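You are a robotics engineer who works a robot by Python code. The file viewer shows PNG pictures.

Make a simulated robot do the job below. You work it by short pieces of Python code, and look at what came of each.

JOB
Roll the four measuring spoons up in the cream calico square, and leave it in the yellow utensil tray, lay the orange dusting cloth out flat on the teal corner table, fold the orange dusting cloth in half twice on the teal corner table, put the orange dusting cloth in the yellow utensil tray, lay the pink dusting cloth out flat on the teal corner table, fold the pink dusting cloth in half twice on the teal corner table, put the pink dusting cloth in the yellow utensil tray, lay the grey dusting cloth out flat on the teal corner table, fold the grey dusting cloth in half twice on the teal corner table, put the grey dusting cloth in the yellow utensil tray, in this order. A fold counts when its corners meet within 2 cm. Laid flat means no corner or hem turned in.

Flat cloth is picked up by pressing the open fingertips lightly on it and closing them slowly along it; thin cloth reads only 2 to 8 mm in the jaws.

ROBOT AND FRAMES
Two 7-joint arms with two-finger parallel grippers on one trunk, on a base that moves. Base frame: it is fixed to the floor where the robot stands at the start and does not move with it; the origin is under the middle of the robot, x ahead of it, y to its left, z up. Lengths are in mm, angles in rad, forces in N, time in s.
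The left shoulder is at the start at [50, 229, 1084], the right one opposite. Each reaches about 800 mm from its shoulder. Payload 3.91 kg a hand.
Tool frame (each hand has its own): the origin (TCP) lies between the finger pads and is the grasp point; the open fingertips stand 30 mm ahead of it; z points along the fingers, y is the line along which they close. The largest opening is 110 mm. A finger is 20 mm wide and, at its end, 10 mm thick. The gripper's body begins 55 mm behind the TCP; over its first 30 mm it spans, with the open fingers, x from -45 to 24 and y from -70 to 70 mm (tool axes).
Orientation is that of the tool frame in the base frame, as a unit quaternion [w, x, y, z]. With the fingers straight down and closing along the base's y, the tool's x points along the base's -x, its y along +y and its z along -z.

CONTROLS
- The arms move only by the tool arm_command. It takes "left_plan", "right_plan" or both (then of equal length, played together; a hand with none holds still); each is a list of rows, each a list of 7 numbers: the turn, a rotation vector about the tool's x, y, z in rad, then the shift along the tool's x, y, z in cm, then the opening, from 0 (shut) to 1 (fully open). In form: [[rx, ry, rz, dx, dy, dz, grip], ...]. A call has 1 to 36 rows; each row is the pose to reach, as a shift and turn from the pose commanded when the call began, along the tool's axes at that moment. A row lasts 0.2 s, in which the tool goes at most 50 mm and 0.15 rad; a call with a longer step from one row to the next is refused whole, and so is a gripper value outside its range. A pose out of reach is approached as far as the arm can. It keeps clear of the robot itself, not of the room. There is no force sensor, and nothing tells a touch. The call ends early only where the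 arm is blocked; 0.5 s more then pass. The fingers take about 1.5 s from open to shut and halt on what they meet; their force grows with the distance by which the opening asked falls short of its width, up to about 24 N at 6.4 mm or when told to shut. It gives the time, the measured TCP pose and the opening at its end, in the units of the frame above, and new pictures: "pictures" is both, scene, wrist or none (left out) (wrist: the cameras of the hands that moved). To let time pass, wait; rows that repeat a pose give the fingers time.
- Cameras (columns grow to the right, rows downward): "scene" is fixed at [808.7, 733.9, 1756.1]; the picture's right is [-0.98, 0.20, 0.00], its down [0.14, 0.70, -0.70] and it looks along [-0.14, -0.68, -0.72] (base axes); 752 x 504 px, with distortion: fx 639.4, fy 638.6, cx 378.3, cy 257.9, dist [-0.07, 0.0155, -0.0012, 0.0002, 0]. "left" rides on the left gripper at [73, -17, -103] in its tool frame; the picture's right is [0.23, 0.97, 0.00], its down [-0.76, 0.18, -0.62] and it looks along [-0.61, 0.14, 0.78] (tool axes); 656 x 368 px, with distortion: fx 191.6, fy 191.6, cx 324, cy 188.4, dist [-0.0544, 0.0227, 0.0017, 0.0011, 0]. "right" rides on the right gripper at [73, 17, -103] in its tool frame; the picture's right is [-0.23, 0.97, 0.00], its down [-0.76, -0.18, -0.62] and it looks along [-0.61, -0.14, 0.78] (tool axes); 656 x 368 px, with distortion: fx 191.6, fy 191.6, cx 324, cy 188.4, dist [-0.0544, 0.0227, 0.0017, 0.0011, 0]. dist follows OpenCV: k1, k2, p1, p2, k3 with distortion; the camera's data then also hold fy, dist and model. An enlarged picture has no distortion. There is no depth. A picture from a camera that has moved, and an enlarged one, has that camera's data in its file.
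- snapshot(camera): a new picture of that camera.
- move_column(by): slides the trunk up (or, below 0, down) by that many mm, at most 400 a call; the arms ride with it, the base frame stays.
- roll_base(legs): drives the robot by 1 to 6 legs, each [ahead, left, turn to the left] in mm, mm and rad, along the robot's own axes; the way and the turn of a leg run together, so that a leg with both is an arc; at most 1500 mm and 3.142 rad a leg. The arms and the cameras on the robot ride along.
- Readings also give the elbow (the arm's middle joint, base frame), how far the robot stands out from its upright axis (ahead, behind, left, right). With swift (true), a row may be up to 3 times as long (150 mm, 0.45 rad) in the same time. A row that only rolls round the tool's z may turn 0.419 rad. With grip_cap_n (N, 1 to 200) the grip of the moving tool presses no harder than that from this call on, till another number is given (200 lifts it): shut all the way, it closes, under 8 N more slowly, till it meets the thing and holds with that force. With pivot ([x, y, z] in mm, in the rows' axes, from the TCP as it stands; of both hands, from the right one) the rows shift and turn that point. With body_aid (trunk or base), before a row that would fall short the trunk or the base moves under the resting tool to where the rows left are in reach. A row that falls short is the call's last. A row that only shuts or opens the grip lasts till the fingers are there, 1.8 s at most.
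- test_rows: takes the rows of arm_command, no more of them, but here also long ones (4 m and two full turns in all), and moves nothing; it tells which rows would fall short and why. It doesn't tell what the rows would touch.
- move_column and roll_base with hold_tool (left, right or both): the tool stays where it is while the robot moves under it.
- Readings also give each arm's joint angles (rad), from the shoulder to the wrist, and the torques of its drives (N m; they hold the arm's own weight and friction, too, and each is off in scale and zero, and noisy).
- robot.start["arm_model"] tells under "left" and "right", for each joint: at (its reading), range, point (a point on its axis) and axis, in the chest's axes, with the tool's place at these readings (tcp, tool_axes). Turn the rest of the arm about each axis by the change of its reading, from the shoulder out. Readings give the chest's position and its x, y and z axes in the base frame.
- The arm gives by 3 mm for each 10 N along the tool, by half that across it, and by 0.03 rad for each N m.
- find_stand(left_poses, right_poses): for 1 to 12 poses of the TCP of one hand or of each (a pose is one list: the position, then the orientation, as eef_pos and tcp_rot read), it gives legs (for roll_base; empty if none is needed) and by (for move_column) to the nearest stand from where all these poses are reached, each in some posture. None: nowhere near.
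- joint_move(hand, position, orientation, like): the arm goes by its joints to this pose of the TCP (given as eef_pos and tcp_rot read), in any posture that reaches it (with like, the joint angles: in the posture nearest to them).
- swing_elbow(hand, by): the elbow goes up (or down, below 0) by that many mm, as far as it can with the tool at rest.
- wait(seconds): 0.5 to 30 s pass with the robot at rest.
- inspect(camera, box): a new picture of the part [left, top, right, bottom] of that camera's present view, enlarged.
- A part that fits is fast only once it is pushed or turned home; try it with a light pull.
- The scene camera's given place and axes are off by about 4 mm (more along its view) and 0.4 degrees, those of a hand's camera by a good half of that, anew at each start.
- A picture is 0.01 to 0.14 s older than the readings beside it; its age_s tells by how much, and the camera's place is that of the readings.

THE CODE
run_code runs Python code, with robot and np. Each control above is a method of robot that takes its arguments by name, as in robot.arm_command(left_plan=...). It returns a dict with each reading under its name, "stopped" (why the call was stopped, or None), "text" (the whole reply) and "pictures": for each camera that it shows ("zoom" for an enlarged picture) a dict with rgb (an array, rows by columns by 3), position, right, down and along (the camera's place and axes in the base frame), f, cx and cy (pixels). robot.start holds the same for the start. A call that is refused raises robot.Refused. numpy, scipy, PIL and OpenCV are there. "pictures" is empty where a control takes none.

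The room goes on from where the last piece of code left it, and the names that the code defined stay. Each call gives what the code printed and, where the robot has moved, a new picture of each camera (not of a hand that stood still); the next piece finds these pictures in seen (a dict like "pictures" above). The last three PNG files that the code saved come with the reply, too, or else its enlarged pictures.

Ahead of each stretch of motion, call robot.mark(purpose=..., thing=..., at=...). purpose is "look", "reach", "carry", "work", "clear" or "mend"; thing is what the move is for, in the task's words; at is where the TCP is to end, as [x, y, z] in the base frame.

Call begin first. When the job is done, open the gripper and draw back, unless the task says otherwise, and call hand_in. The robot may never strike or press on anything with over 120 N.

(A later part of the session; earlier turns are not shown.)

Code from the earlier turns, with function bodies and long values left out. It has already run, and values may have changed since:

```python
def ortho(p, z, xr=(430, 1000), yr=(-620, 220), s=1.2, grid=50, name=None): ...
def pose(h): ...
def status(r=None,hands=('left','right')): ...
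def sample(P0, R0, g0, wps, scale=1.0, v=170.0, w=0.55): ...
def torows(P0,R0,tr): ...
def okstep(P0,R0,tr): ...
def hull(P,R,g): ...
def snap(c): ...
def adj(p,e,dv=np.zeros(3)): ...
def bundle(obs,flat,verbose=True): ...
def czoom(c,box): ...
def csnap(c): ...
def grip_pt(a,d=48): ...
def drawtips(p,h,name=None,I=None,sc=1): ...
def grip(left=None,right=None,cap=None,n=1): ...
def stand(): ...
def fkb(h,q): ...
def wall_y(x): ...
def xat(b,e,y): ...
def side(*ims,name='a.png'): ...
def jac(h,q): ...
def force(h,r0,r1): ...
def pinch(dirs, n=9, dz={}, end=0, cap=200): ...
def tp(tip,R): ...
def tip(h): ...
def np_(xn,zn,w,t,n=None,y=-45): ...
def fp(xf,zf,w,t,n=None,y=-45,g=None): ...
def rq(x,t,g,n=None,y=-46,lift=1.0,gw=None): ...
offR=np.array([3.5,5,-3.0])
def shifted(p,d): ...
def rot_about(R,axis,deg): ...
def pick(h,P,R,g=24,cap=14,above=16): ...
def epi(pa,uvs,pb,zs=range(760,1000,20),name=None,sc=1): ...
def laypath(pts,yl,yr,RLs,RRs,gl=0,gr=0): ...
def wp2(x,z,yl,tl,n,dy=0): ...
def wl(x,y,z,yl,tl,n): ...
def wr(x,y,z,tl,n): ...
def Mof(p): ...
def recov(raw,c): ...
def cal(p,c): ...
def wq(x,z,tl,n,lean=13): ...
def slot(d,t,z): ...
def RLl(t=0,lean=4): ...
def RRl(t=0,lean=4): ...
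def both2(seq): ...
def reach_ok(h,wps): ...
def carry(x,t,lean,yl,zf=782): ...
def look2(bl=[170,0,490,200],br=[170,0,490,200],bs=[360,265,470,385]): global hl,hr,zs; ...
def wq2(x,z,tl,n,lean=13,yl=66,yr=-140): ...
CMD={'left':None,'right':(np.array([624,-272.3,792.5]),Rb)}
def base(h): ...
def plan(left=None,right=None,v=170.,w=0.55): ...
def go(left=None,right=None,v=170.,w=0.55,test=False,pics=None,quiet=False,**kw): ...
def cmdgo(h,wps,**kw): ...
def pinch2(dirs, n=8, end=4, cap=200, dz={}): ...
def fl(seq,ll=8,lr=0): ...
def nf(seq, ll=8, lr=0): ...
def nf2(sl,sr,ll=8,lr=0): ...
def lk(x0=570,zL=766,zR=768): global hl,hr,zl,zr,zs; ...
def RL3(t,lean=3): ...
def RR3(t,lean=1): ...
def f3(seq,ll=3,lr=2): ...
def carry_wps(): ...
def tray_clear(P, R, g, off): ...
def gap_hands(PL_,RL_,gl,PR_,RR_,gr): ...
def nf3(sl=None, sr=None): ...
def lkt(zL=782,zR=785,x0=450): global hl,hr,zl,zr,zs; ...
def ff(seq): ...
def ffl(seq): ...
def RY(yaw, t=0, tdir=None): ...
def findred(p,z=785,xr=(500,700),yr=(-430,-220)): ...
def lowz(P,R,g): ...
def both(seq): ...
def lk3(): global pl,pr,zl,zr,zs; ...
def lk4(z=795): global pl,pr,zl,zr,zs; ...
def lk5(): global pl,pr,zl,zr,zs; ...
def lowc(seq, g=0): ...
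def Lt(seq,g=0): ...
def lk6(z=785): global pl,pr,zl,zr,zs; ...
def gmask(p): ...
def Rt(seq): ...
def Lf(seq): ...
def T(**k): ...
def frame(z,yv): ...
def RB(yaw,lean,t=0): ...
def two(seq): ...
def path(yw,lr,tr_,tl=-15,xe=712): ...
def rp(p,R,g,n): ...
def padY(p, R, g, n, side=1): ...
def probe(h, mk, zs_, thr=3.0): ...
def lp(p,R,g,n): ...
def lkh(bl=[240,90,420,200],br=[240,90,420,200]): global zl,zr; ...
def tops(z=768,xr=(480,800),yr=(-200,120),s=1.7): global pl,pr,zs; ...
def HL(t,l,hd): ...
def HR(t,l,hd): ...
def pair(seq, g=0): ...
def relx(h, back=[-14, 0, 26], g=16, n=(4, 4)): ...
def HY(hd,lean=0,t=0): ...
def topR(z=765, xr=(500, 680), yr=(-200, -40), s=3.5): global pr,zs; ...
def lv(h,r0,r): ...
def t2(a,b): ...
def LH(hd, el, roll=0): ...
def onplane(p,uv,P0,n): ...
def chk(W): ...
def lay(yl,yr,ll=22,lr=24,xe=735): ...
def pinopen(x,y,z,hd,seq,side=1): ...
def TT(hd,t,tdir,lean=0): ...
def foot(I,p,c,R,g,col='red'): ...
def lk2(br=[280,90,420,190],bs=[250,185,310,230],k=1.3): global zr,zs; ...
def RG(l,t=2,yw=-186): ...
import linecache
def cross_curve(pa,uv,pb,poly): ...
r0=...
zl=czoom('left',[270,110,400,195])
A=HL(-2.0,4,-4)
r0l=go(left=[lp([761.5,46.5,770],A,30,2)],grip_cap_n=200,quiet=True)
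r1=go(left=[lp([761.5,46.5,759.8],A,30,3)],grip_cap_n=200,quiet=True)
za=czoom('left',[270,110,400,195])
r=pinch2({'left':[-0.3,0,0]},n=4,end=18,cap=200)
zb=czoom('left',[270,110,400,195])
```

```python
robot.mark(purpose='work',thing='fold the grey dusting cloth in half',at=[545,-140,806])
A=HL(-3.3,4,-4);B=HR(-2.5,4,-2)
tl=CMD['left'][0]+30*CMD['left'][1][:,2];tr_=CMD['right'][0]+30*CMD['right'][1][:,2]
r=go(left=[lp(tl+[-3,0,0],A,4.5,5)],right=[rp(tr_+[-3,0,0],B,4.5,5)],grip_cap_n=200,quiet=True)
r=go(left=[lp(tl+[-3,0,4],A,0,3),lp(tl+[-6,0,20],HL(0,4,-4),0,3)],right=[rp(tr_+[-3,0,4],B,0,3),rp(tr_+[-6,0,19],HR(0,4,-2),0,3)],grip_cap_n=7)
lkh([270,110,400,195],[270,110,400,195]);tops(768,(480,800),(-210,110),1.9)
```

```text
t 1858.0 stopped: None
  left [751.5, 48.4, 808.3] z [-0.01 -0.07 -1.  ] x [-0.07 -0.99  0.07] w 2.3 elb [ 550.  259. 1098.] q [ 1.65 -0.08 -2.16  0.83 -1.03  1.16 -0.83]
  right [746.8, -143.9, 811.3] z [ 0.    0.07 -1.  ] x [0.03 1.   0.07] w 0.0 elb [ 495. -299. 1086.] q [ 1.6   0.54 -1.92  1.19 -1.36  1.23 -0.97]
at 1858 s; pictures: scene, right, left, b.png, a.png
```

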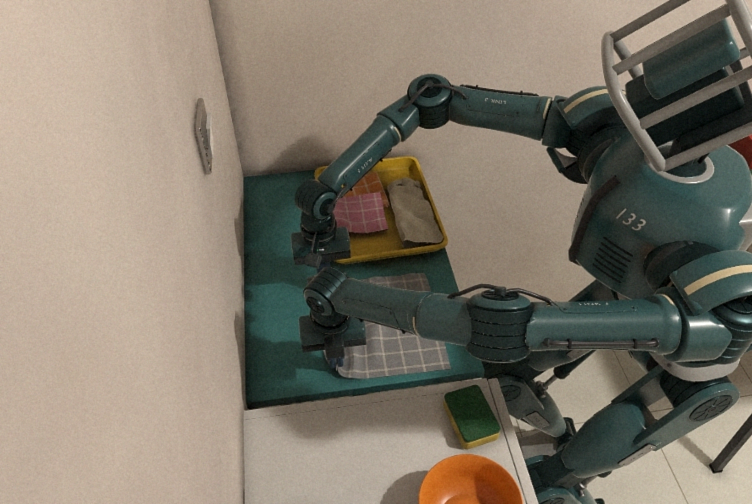

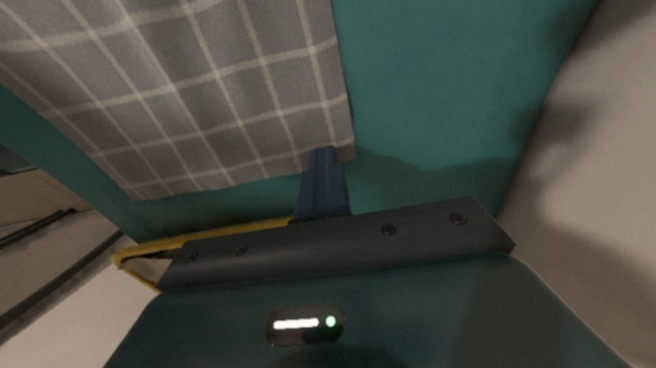

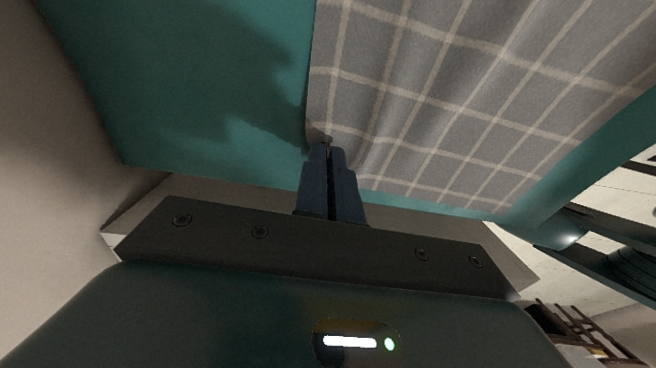

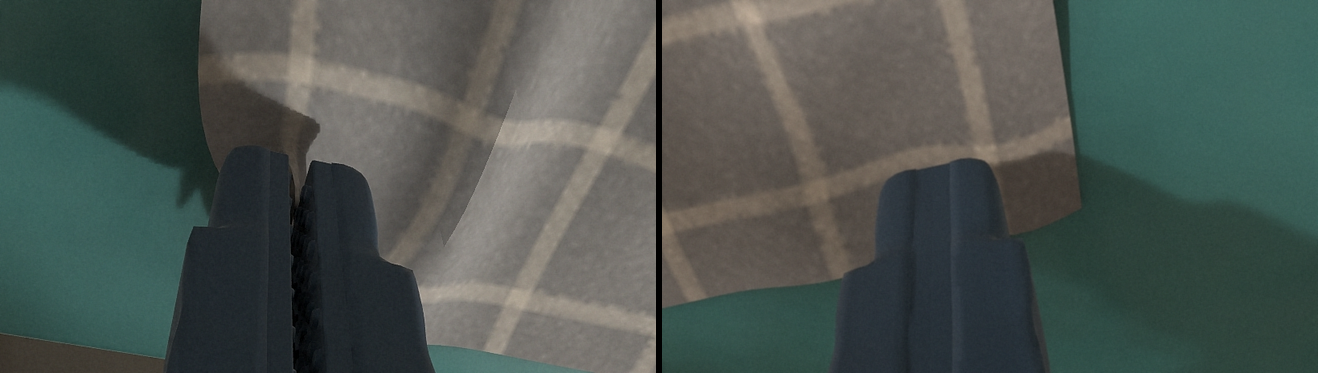

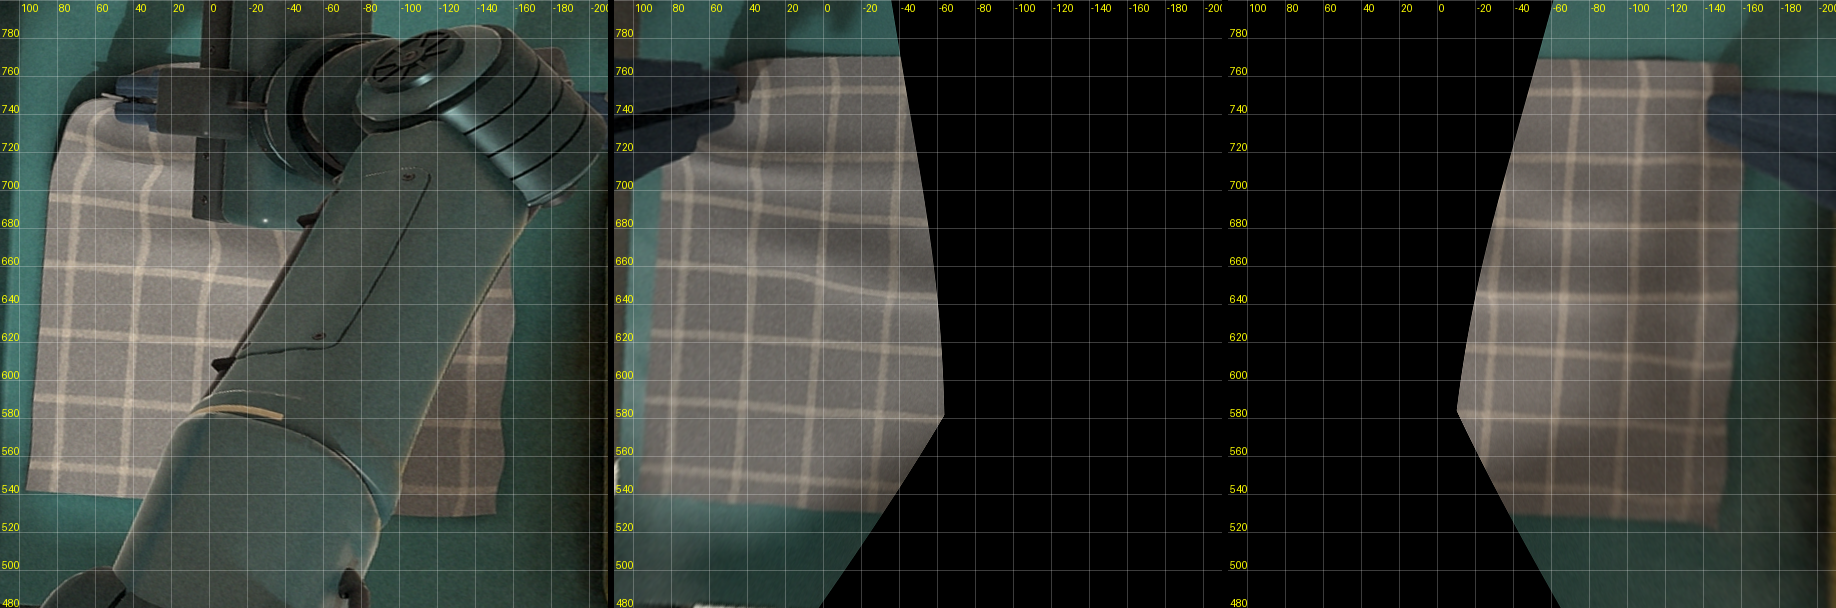

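```python
zr=czoom('right',[290,90,410,180]);side(ortho(zr,766,(730,790),(-175,-105),7,grid=10),zr['rgb'],name='b.png');print(tip('right'),CMD['right'][0]+30*CMD['right'][1][:,2],tip('left'))
```

```text
[ 746.91930374 -141.78145841  781.37513495] [ 746.9 -142.5  780.5] [751.08587318  46.29274408 778.37696587]
at 1858 s; pictures: b.png
```

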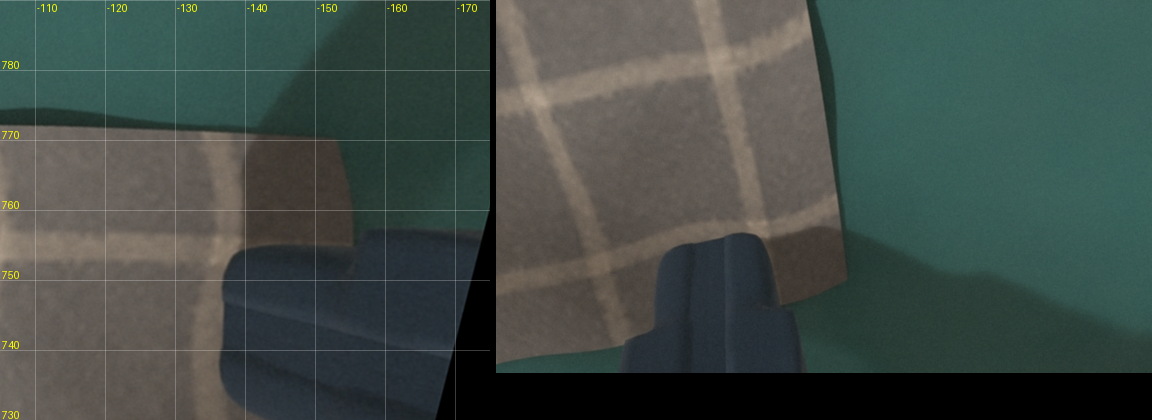

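```python
robot.mark(purpose='mend',thing='grey dusting cloth',at=[757,-136,795])
B=HR(-2.2,4,-2)
r0=go(right=[rp([757,-136,779],B,27,3),rp([760,-134.5,772],B,30,2)],grip_cap_n=200,quiet=True)
r1=go(right=[rp([760,-134.5,760.6],B,30,3)],grip_cap_n=200,quiet=True);lv('right',r0,r1)
za=czoom('right',[270,110,400,195])
B=HR(-3.3,4,-2)
r=go(right=[rp([757,-134.5,760.6],HR(-2.5,4,-2),17,4),rp([754.5,-134.5,760.6],B,4.5,5)],grip_cap_n=200,quiet=True);lv('right',r0,r)
zb=czoom('right',[270,110,400,195]);side(za['rgb'],zb['rgb'],name='b.png')
```

```text
lean -2.18 centre z 765.50  +y finger 764.82  -y finger 766.17  F 12.3
  lean -3.32 centre z 765.53  +y finger 765.22  -y finger 765.84  F 10.9
at 1863 s; pictures: scene, right, b.png
```

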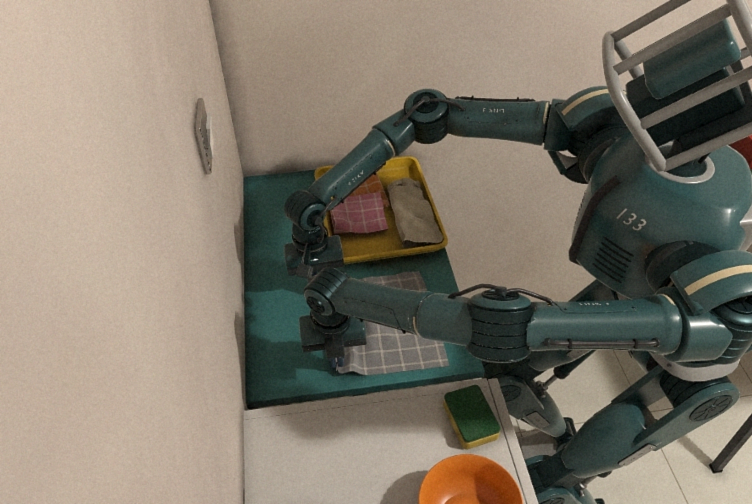

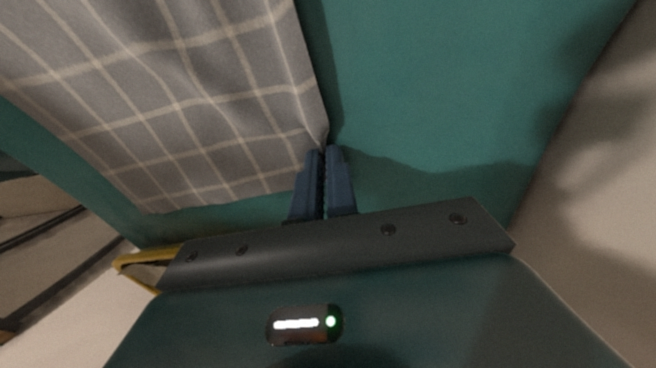

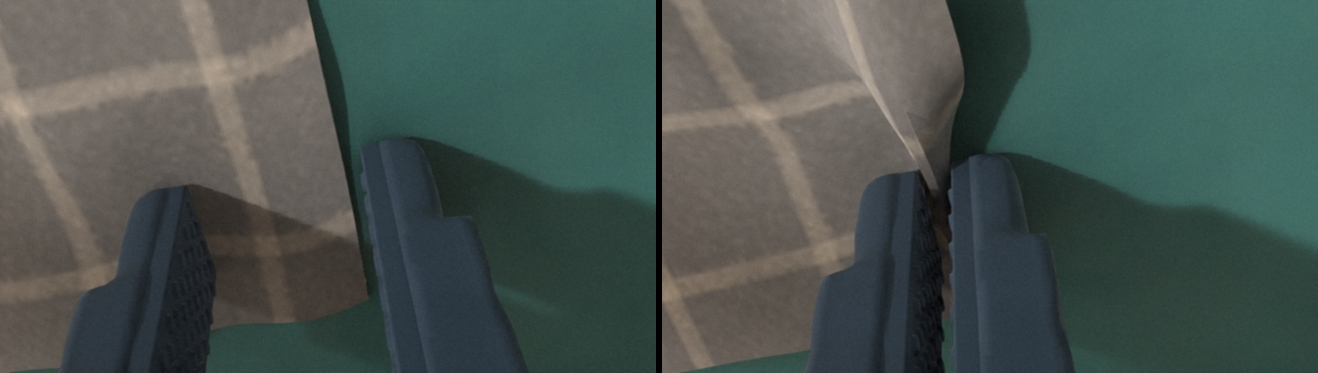

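```python
robot.mark(purpose='work',thing='fold the grey dusting cloth in half',at=[555,-135,806])
r=pinch2({'right':[0,0,0]},n=2,end=0,cap=8)
if r['right_width']>1:
    r=go(right=[rp([748,-140,781],HR(0,4,-3),0,3)],grip_cap_n=8)
lkh([270,110,400,195],[270,110,400,195]);tops(768,(480,800),(-210,110),1.9)
```

```text
t 1863.8 stopped: None
  right [757.0, -134.8, 795.7] z [-0.06  0.08 -1.  ] x [0.04 1.   0.08] w 2.8 elb [ 508. -273. 1070.] q [ 1.54  0.44 -1.9   1.01 -1.31  1.28 -1.05]
t 1864.8 stopped: None
  right [747.6, -140.9, 810.9] z [ 0.    0.08 -1.  ] x [0.05 1.   0.08] w 2.5 elb [ 496. -298. 1085.] q [ 1.59  0.53 -1.91  1.18 -1.36  1.23 -0.95]
at 1865 s; pictures: scene, right, b.png, a.png
```

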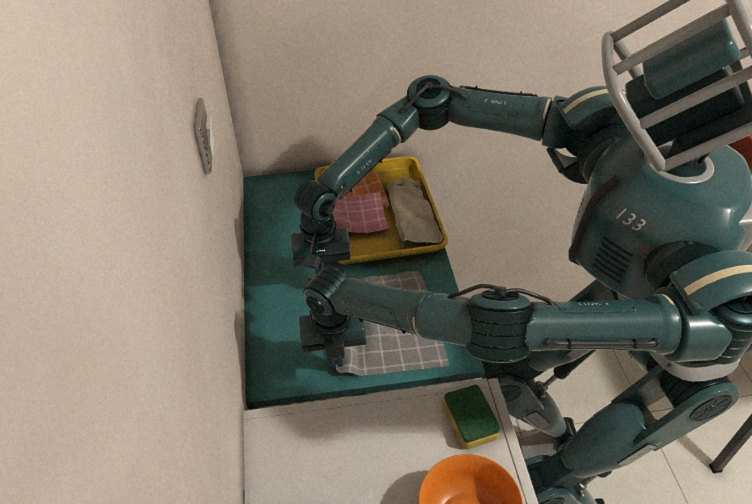

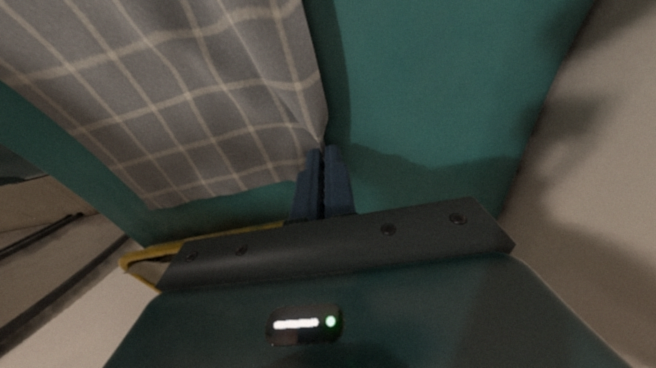

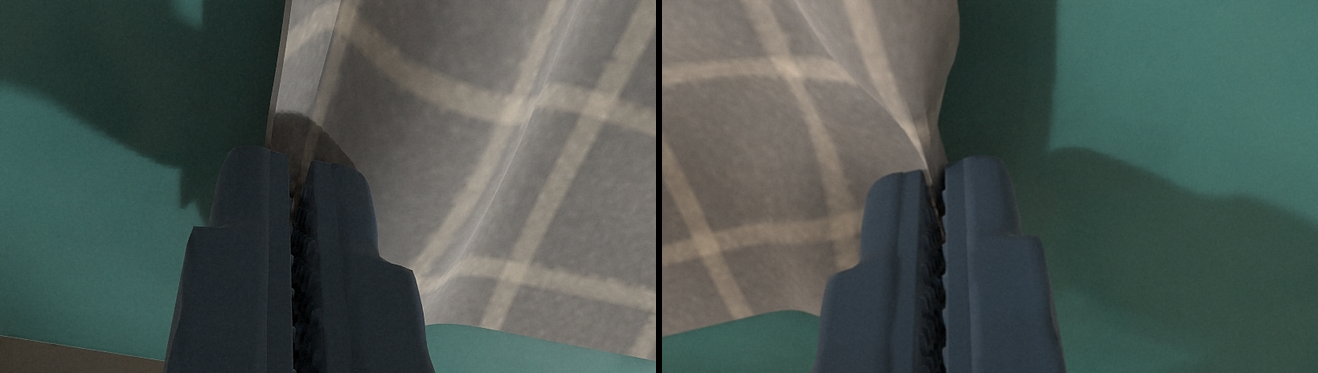

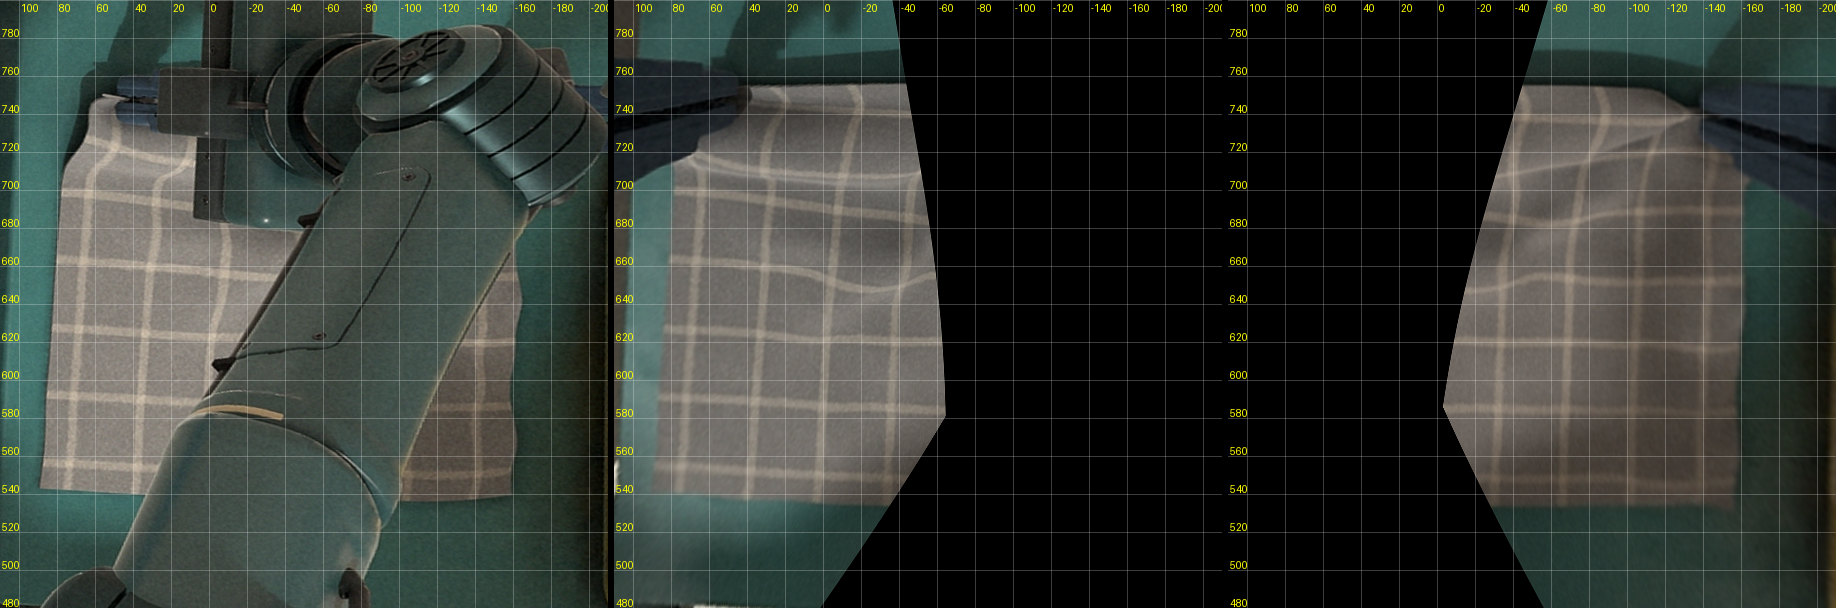

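```python
W=pair([((728,53,825),(720,-144,825),2,7,5,-2,4),((680,55,855),(670,-144,855),10,8,5,-1.5,5),((628,57,838),(617,-143,838),20,8,5,-1,5),((596,58,802),(585,-142,802),28,8,5,-1,4),((584,58,783),(573,-142,783),32,8,4,-1,3)])
chk(W);tr,n=plan(W['left'],W['right']);print(min((tray_clear(*b,offR+np.array([-15,0,0])) for b in tr['right']),key=lambda q:q[0]))
if go(**W,test=True):
    r=go(**W,grip_cap_n=7)
    tops(770,(490,720),(-190,110),2.0);lkh([220,60,440,200],[220,60,440,200])
```

```text
tip distance 197..200, least gap 25
(9.1, array([ 580., -152.,  777.]))
left rows 21 min tip z 772 body z 807 max x 821 y -38..122
right rows 21 min tip z 774 body z 812 max x 815 y -200..-52
every row is in reach
t 1869.4 stopped: None
  left [565.8, 57.4, 803.5] z [ 0.52 -0.15 -0.84] x [-0.09 -0.99  0.12] w 2.3 elb [ 537.  281. 1182.] q [ 1.94 -0.01 -2.31  2.1  -2.28  0.98  0.84]
  right [560.9, -137.2, 806.2] z [ 0.53  0.06 -0.85] x [-0.01  1.    0.07] w 2.5 elb [ 380. -415. 1081.] q [ 1.62  1.06 -2.14  2.39 -2.55  1.08  0.04]
at 1869 s; pictures: scene, right, left, a.png, b.png
```

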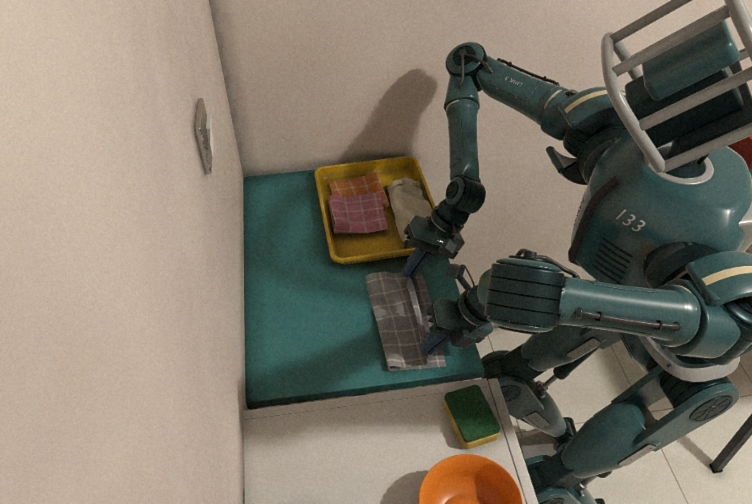

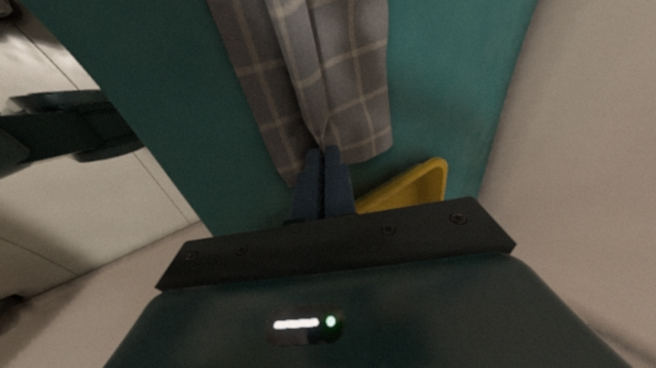

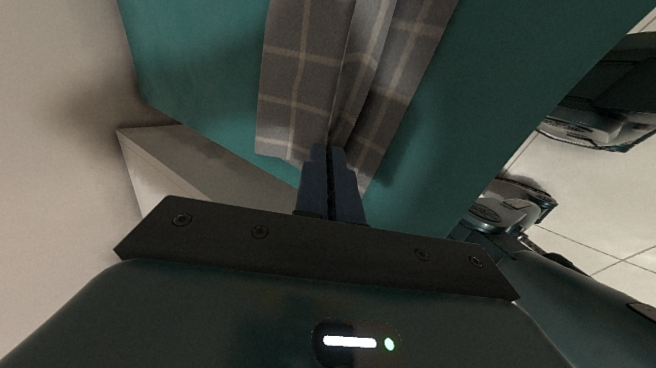

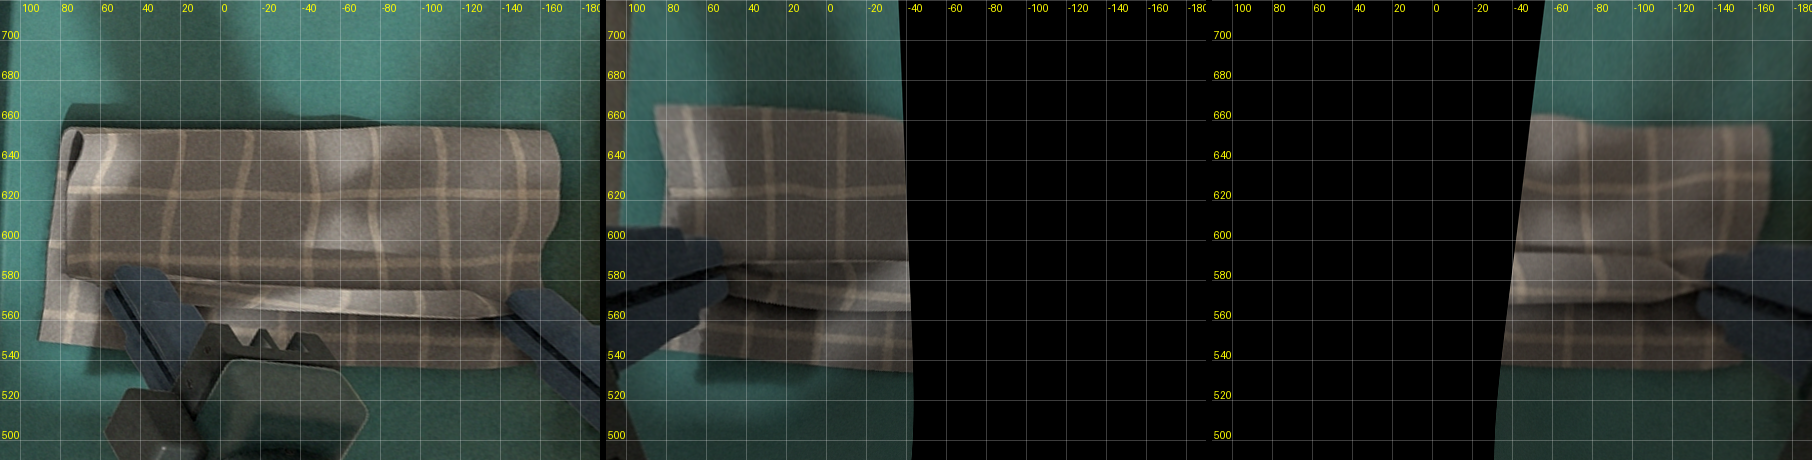

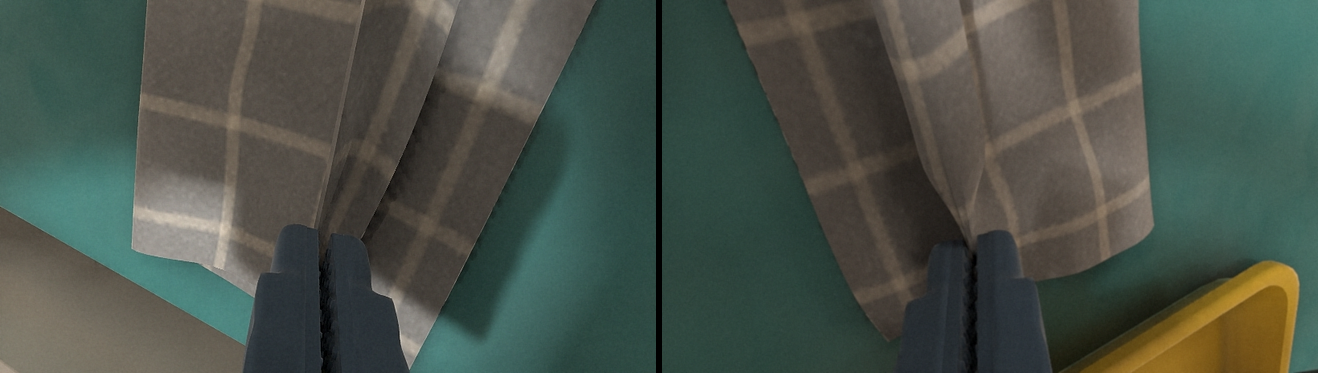

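```python
robot.mark(purpose='mend',thing='fold the grey dusting cloth in half',at=[563,-134,806])
W=pair([((612,59,815),(598,-141,812),24,8,5,-2,3),((658,60,842),(634,-138,838),16,8,5,-3,4),((634,61,824),(612,-137,824),22,8,5,-4,3),((608,62,799),(586,-137,800),28,8,5,-4,3),((597,62,783),(575,-137,783),32,8,4,-4,3)])
chk(W)
if go(**W,test=True):
    r=go(**W,grip_cap_n=7)
    tops(770,(500,700),(-180,110),2.1);lkh([220,60,440,200],[220,60,440,200])
```

```text
tip distance 199..201, least gap 37
left rows 16 min tip z 772 body z 807 max x 705 y -20..133
right rows 16 min tip z 774 body z 812 max x 682 y -195..-42
every row is in reach
t 1873.1 stopped: None
  left [579.8, 62.4, 803.4] z [ 0.51 -0.18 -0.84] x [-0.15 -0.98  0.12] w 2.3 elb [ 545.  312. 1164.] q [ 1.87  0.09 -2.28  2.08 -2.32  0.99  0.7 ]
  right [562.7, -131.1, 806.1] z [ 0.53  0.03 -0.85] x [0.04 1.   0.06] w 2.5 elb [ 394. -407. 1082.] q [ 1.61  1.01 -2.12  2.38 -2.56  1.13  0.12]
at 1873 s; pictures: scene, right, left, a.png, b.png
```

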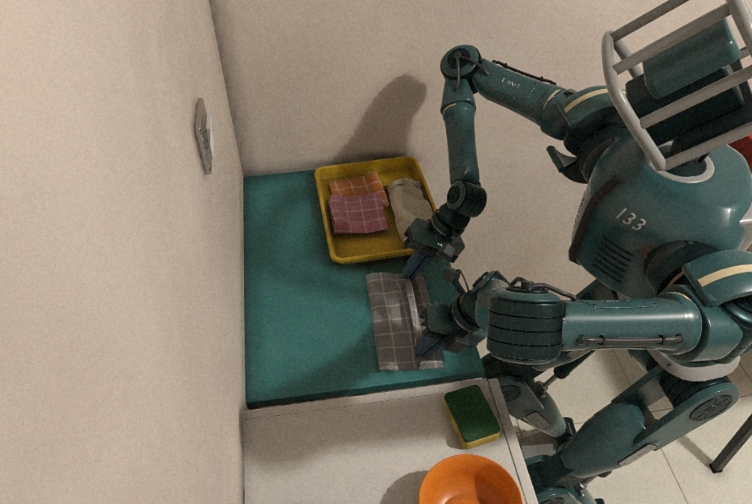

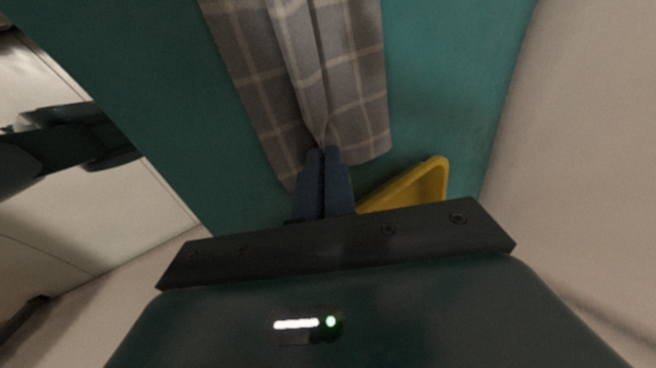

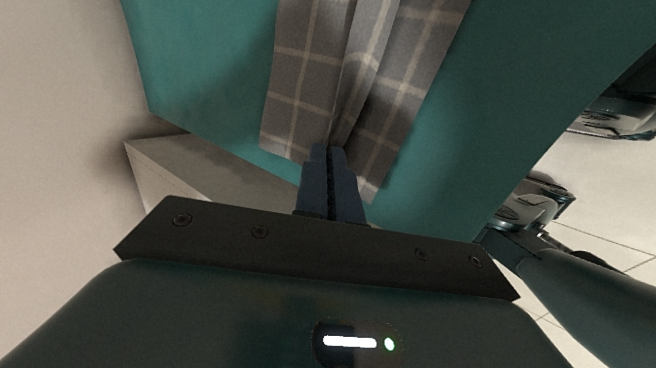

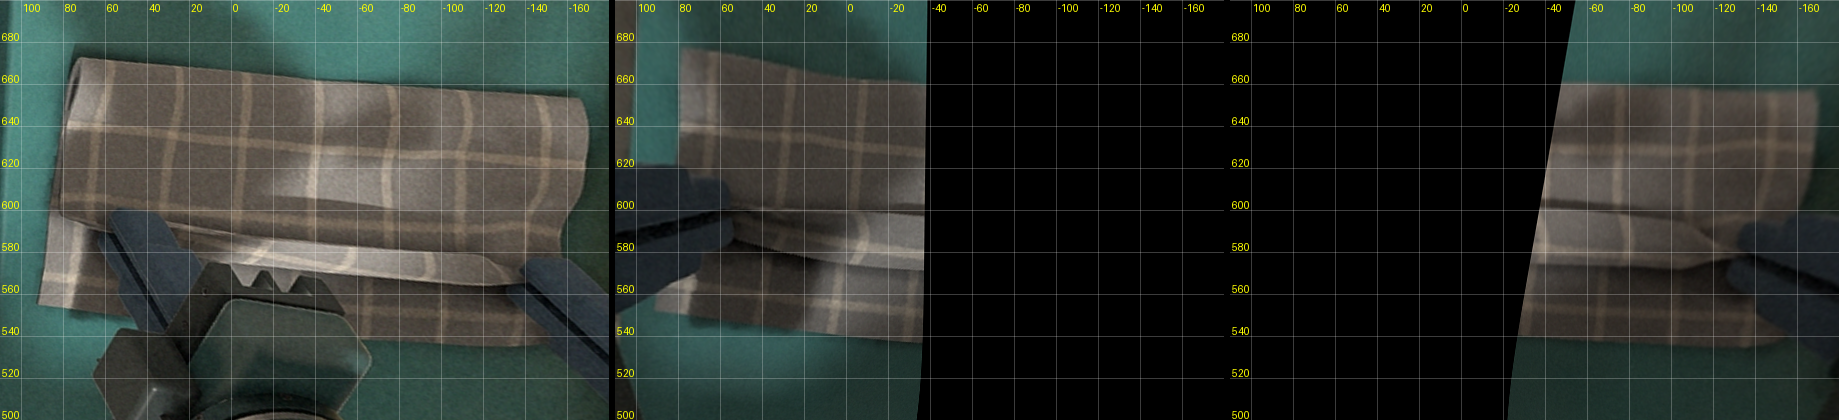

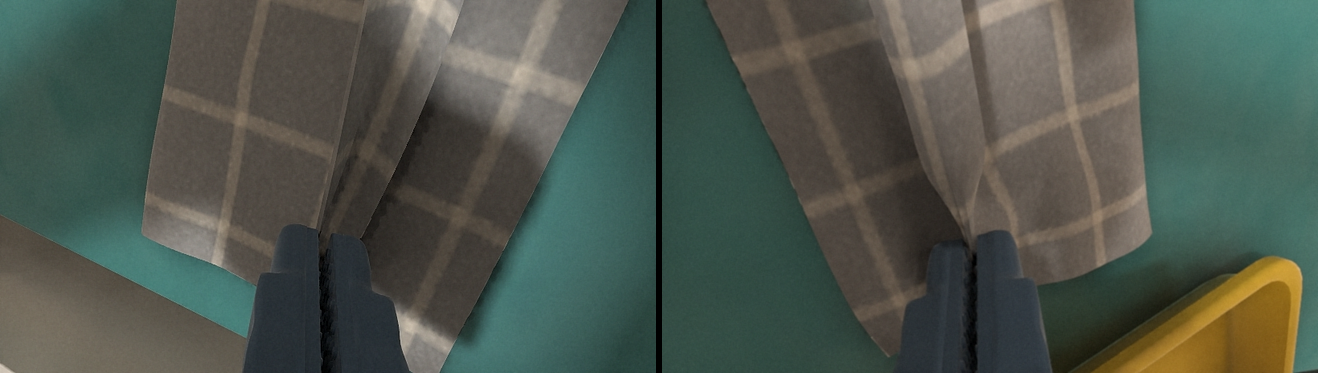

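```python
robot.mark(purpose='clear',thing='grey dusting cloth',at=[590,-60,890])
W=dict(left=relx('left',back=[-20,0,24]),right=relx('right',back=[-16,0,26]))
W['left']+=[lp([575,105,855],RLl(15,8),20,4),lp([560,210,930],RLl(5,6),20,5)]
W['right']+=[rp([578,-122,850],RB(-75,4,18),24,4),rp([592,-70,865],RB(-45,0,5),30,5)]
chk(W)
if go(**W,test=True):
    r=go(**W,grip_cap_n=200);robot.wait(seconds=2)
    tops(769,(500,700),(-180,110),2.1)
    za=czoom('scene',[405,335,460,380]);zb=czoom('scene',[385,250,445,295]);side(za['rgb'],zb['rgb'],name='b.png')
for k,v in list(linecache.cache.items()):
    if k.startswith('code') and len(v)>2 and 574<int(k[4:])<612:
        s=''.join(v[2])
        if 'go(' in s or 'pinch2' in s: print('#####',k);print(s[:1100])
```

```text
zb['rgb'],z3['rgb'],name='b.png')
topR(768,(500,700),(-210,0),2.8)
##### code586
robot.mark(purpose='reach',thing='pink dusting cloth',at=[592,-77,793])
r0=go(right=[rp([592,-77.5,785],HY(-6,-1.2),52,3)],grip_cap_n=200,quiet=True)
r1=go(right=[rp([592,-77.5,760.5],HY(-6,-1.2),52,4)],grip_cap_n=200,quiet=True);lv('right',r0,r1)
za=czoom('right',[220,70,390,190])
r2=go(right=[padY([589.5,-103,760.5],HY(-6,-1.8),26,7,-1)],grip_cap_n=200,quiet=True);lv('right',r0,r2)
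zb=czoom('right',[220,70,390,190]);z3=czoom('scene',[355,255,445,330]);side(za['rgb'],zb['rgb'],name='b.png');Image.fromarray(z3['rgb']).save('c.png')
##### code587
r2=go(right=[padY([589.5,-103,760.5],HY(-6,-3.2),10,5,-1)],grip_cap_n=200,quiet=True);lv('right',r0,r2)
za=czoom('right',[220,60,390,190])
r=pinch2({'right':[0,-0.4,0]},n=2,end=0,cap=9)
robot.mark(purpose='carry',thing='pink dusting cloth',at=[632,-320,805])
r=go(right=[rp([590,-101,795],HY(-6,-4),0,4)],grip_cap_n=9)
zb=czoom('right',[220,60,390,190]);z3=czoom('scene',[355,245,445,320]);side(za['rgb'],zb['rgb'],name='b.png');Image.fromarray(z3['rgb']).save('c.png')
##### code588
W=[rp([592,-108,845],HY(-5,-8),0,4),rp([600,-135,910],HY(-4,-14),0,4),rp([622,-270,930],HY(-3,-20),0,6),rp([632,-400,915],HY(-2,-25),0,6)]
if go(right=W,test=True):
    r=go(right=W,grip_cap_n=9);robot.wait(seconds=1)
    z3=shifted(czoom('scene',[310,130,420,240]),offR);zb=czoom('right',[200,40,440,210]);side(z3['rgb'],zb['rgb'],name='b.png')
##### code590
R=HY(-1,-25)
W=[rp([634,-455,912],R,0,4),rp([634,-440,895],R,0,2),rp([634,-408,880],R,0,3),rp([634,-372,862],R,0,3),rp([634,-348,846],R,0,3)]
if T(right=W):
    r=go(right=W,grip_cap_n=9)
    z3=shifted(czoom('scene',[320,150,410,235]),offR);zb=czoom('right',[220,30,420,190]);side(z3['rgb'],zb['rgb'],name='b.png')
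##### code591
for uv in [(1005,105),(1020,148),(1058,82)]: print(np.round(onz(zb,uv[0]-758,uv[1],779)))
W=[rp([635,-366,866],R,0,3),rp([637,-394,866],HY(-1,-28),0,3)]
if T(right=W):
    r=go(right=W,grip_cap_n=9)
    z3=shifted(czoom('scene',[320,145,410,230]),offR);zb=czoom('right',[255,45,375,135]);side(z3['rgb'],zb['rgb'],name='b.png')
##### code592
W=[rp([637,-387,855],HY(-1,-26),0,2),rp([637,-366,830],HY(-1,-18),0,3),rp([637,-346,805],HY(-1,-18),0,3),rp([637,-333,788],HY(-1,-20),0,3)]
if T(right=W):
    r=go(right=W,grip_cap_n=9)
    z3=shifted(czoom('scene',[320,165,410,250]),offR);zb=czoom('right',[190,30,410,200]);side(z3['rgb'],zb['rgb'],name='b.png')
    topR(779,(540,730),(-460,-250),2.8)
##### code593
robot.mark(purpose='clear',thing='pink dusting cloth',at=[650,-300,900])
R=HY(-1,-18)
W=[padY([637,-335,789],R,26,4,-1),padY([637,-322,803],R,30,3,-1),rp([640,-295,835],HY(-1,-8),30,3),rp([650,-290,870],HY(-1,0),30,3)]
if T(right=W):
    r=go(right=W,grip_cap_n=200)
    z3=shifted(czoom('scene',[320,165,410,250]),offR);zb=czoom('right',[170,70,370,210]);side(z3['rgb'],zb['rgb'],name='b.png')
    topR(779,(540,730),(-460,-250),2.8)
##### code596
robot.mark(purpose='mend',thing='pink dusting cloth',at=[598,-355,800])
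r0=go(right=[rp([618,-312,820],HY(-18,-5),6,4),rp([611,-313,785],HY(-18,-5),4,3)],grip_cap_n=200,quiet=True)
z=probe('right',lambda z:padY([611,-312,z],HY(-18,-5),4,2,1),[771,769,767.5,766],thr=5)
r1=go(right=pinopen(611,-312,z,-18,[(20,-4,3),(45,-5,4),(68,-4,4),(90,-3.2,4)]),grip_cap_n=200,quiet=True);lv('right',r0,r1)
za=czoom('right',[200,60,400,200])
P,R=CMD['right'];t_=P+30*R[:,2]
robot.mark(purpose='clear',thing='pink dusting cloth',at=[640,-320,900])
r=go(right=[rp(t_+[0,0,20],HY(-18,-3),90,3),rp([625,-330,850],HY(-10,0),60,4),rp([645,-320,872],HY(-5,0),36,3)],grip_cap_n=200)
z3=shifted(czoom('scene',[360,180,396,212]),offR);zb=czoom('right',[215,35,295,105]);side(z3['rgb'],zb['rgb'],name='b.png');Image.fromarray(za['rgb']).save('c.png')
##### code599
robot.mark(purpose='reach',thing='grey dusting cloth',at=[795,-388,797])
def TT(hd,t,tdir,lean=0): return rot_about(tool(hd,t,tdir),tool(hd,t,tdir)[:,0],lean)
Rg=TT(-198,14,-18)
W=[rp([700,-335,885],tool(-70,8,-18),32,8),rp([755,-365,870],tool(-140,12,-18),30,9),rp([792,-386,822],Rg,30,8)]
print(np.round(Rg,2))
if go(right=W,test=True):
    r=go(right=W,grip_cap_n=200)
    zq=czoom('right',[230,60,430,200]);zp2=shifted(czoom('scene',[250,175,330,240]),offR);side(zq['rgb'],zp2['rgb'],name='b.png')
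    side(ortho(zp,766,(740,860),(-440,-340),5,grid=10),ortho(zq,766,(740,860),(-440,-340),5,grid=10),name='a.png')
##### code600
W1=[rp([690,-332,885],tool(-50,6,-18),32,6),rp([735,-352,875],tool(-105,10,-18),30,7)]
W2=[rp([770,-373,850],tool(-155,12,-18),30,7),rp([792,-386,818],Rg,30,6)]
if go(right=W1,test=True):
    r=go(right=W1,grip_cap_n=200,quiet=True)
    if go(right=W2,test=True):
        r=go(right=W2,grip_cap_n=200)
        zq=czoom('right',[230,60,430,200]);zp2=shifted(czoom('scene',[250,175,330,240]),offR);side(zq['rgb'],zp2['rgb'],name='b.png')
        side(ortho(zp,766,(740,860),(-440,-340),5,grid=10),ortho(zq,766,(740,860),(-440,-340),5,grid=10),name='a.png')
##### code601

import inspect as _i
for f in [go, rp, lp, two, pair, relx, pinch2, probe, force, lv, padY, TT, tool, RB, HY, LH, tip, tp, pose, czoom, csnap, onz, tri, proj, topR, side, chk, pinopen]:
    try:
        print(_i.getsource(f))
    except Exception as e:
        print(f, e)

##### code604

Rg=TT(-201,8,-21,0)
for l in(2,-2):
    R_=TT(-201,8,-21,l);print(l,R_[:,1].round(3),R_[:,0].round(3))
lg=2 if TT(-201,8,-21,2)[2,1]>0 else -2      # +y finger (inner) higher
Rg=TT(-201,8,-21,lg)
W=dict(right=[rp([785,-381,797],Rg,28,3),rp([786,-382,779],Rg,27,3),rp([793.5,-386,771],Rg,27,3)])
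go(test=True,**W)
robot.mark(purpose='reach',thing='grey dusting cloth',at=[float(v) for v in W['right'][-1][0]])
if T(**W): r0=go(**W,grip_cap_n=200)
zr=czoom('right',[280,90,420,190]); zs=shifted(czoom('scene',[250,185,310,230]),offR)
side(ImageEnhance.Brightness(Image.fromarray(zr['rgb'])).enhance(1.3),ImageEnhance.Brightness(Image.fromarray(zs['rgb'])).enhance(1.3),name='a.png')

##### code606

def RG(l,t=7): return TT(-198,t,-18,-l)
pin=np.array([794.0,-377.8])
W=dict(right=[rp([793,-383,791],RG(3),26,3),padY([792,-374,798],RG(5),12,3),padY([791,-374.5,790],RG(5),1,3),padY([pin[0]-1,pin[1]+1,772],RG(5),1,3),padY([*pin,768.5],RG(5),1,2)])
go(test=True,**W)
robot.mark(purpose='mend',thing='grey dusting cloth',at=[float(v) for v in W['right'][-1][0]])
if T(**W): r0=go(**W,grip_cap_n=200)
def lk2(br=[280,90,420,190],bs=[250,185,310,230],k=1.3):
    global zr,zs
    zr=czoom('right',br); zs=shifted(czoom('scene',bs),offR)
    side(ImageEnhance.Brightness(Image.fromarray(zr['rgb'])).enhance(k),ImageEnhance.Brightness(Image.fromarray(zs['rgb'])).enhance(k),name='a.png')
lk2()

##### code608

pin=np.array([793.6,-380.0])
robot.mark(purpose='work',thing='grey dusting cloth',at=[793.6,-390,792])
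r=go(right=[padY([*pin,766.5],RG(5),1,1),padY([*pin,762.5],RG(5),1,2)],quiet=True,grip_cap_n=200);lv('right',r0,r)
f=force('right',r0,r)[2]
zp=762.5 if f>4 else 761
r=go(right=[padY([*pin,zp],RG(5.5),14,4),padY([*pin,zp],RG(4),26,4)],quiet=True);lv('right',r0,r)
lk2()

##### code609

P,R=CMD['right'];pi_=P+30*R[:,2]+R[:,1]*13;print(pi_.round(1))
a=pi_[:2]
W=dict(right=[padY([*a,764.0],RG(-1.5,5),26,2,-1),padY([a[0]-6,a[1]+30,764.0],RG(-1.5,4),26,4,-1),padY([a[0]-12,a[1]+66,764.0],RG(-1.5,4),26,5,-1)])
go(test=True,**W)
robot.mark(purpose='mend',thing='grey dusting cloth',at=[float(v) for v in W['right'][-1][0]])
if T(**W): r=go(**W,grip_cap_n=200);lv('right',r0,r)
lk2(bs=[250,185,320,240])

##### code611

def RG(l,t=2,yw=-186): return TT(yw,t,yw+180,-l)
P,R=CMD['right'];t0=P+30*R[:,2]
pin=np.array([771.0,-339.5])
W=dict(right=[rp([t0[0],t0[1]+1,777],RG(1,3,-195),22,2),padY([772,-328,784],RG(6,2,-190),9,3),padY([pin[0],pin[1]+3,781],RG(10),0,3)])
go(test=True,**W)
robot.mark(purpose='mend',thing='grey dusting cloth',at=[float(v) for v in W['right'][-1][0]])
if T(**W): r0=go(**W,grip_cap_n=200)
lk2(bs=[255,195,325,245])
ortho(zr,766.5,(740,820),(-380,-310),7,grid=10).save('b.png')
at 1879 s; pictures: scene, right, left, a.png, b.png
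```

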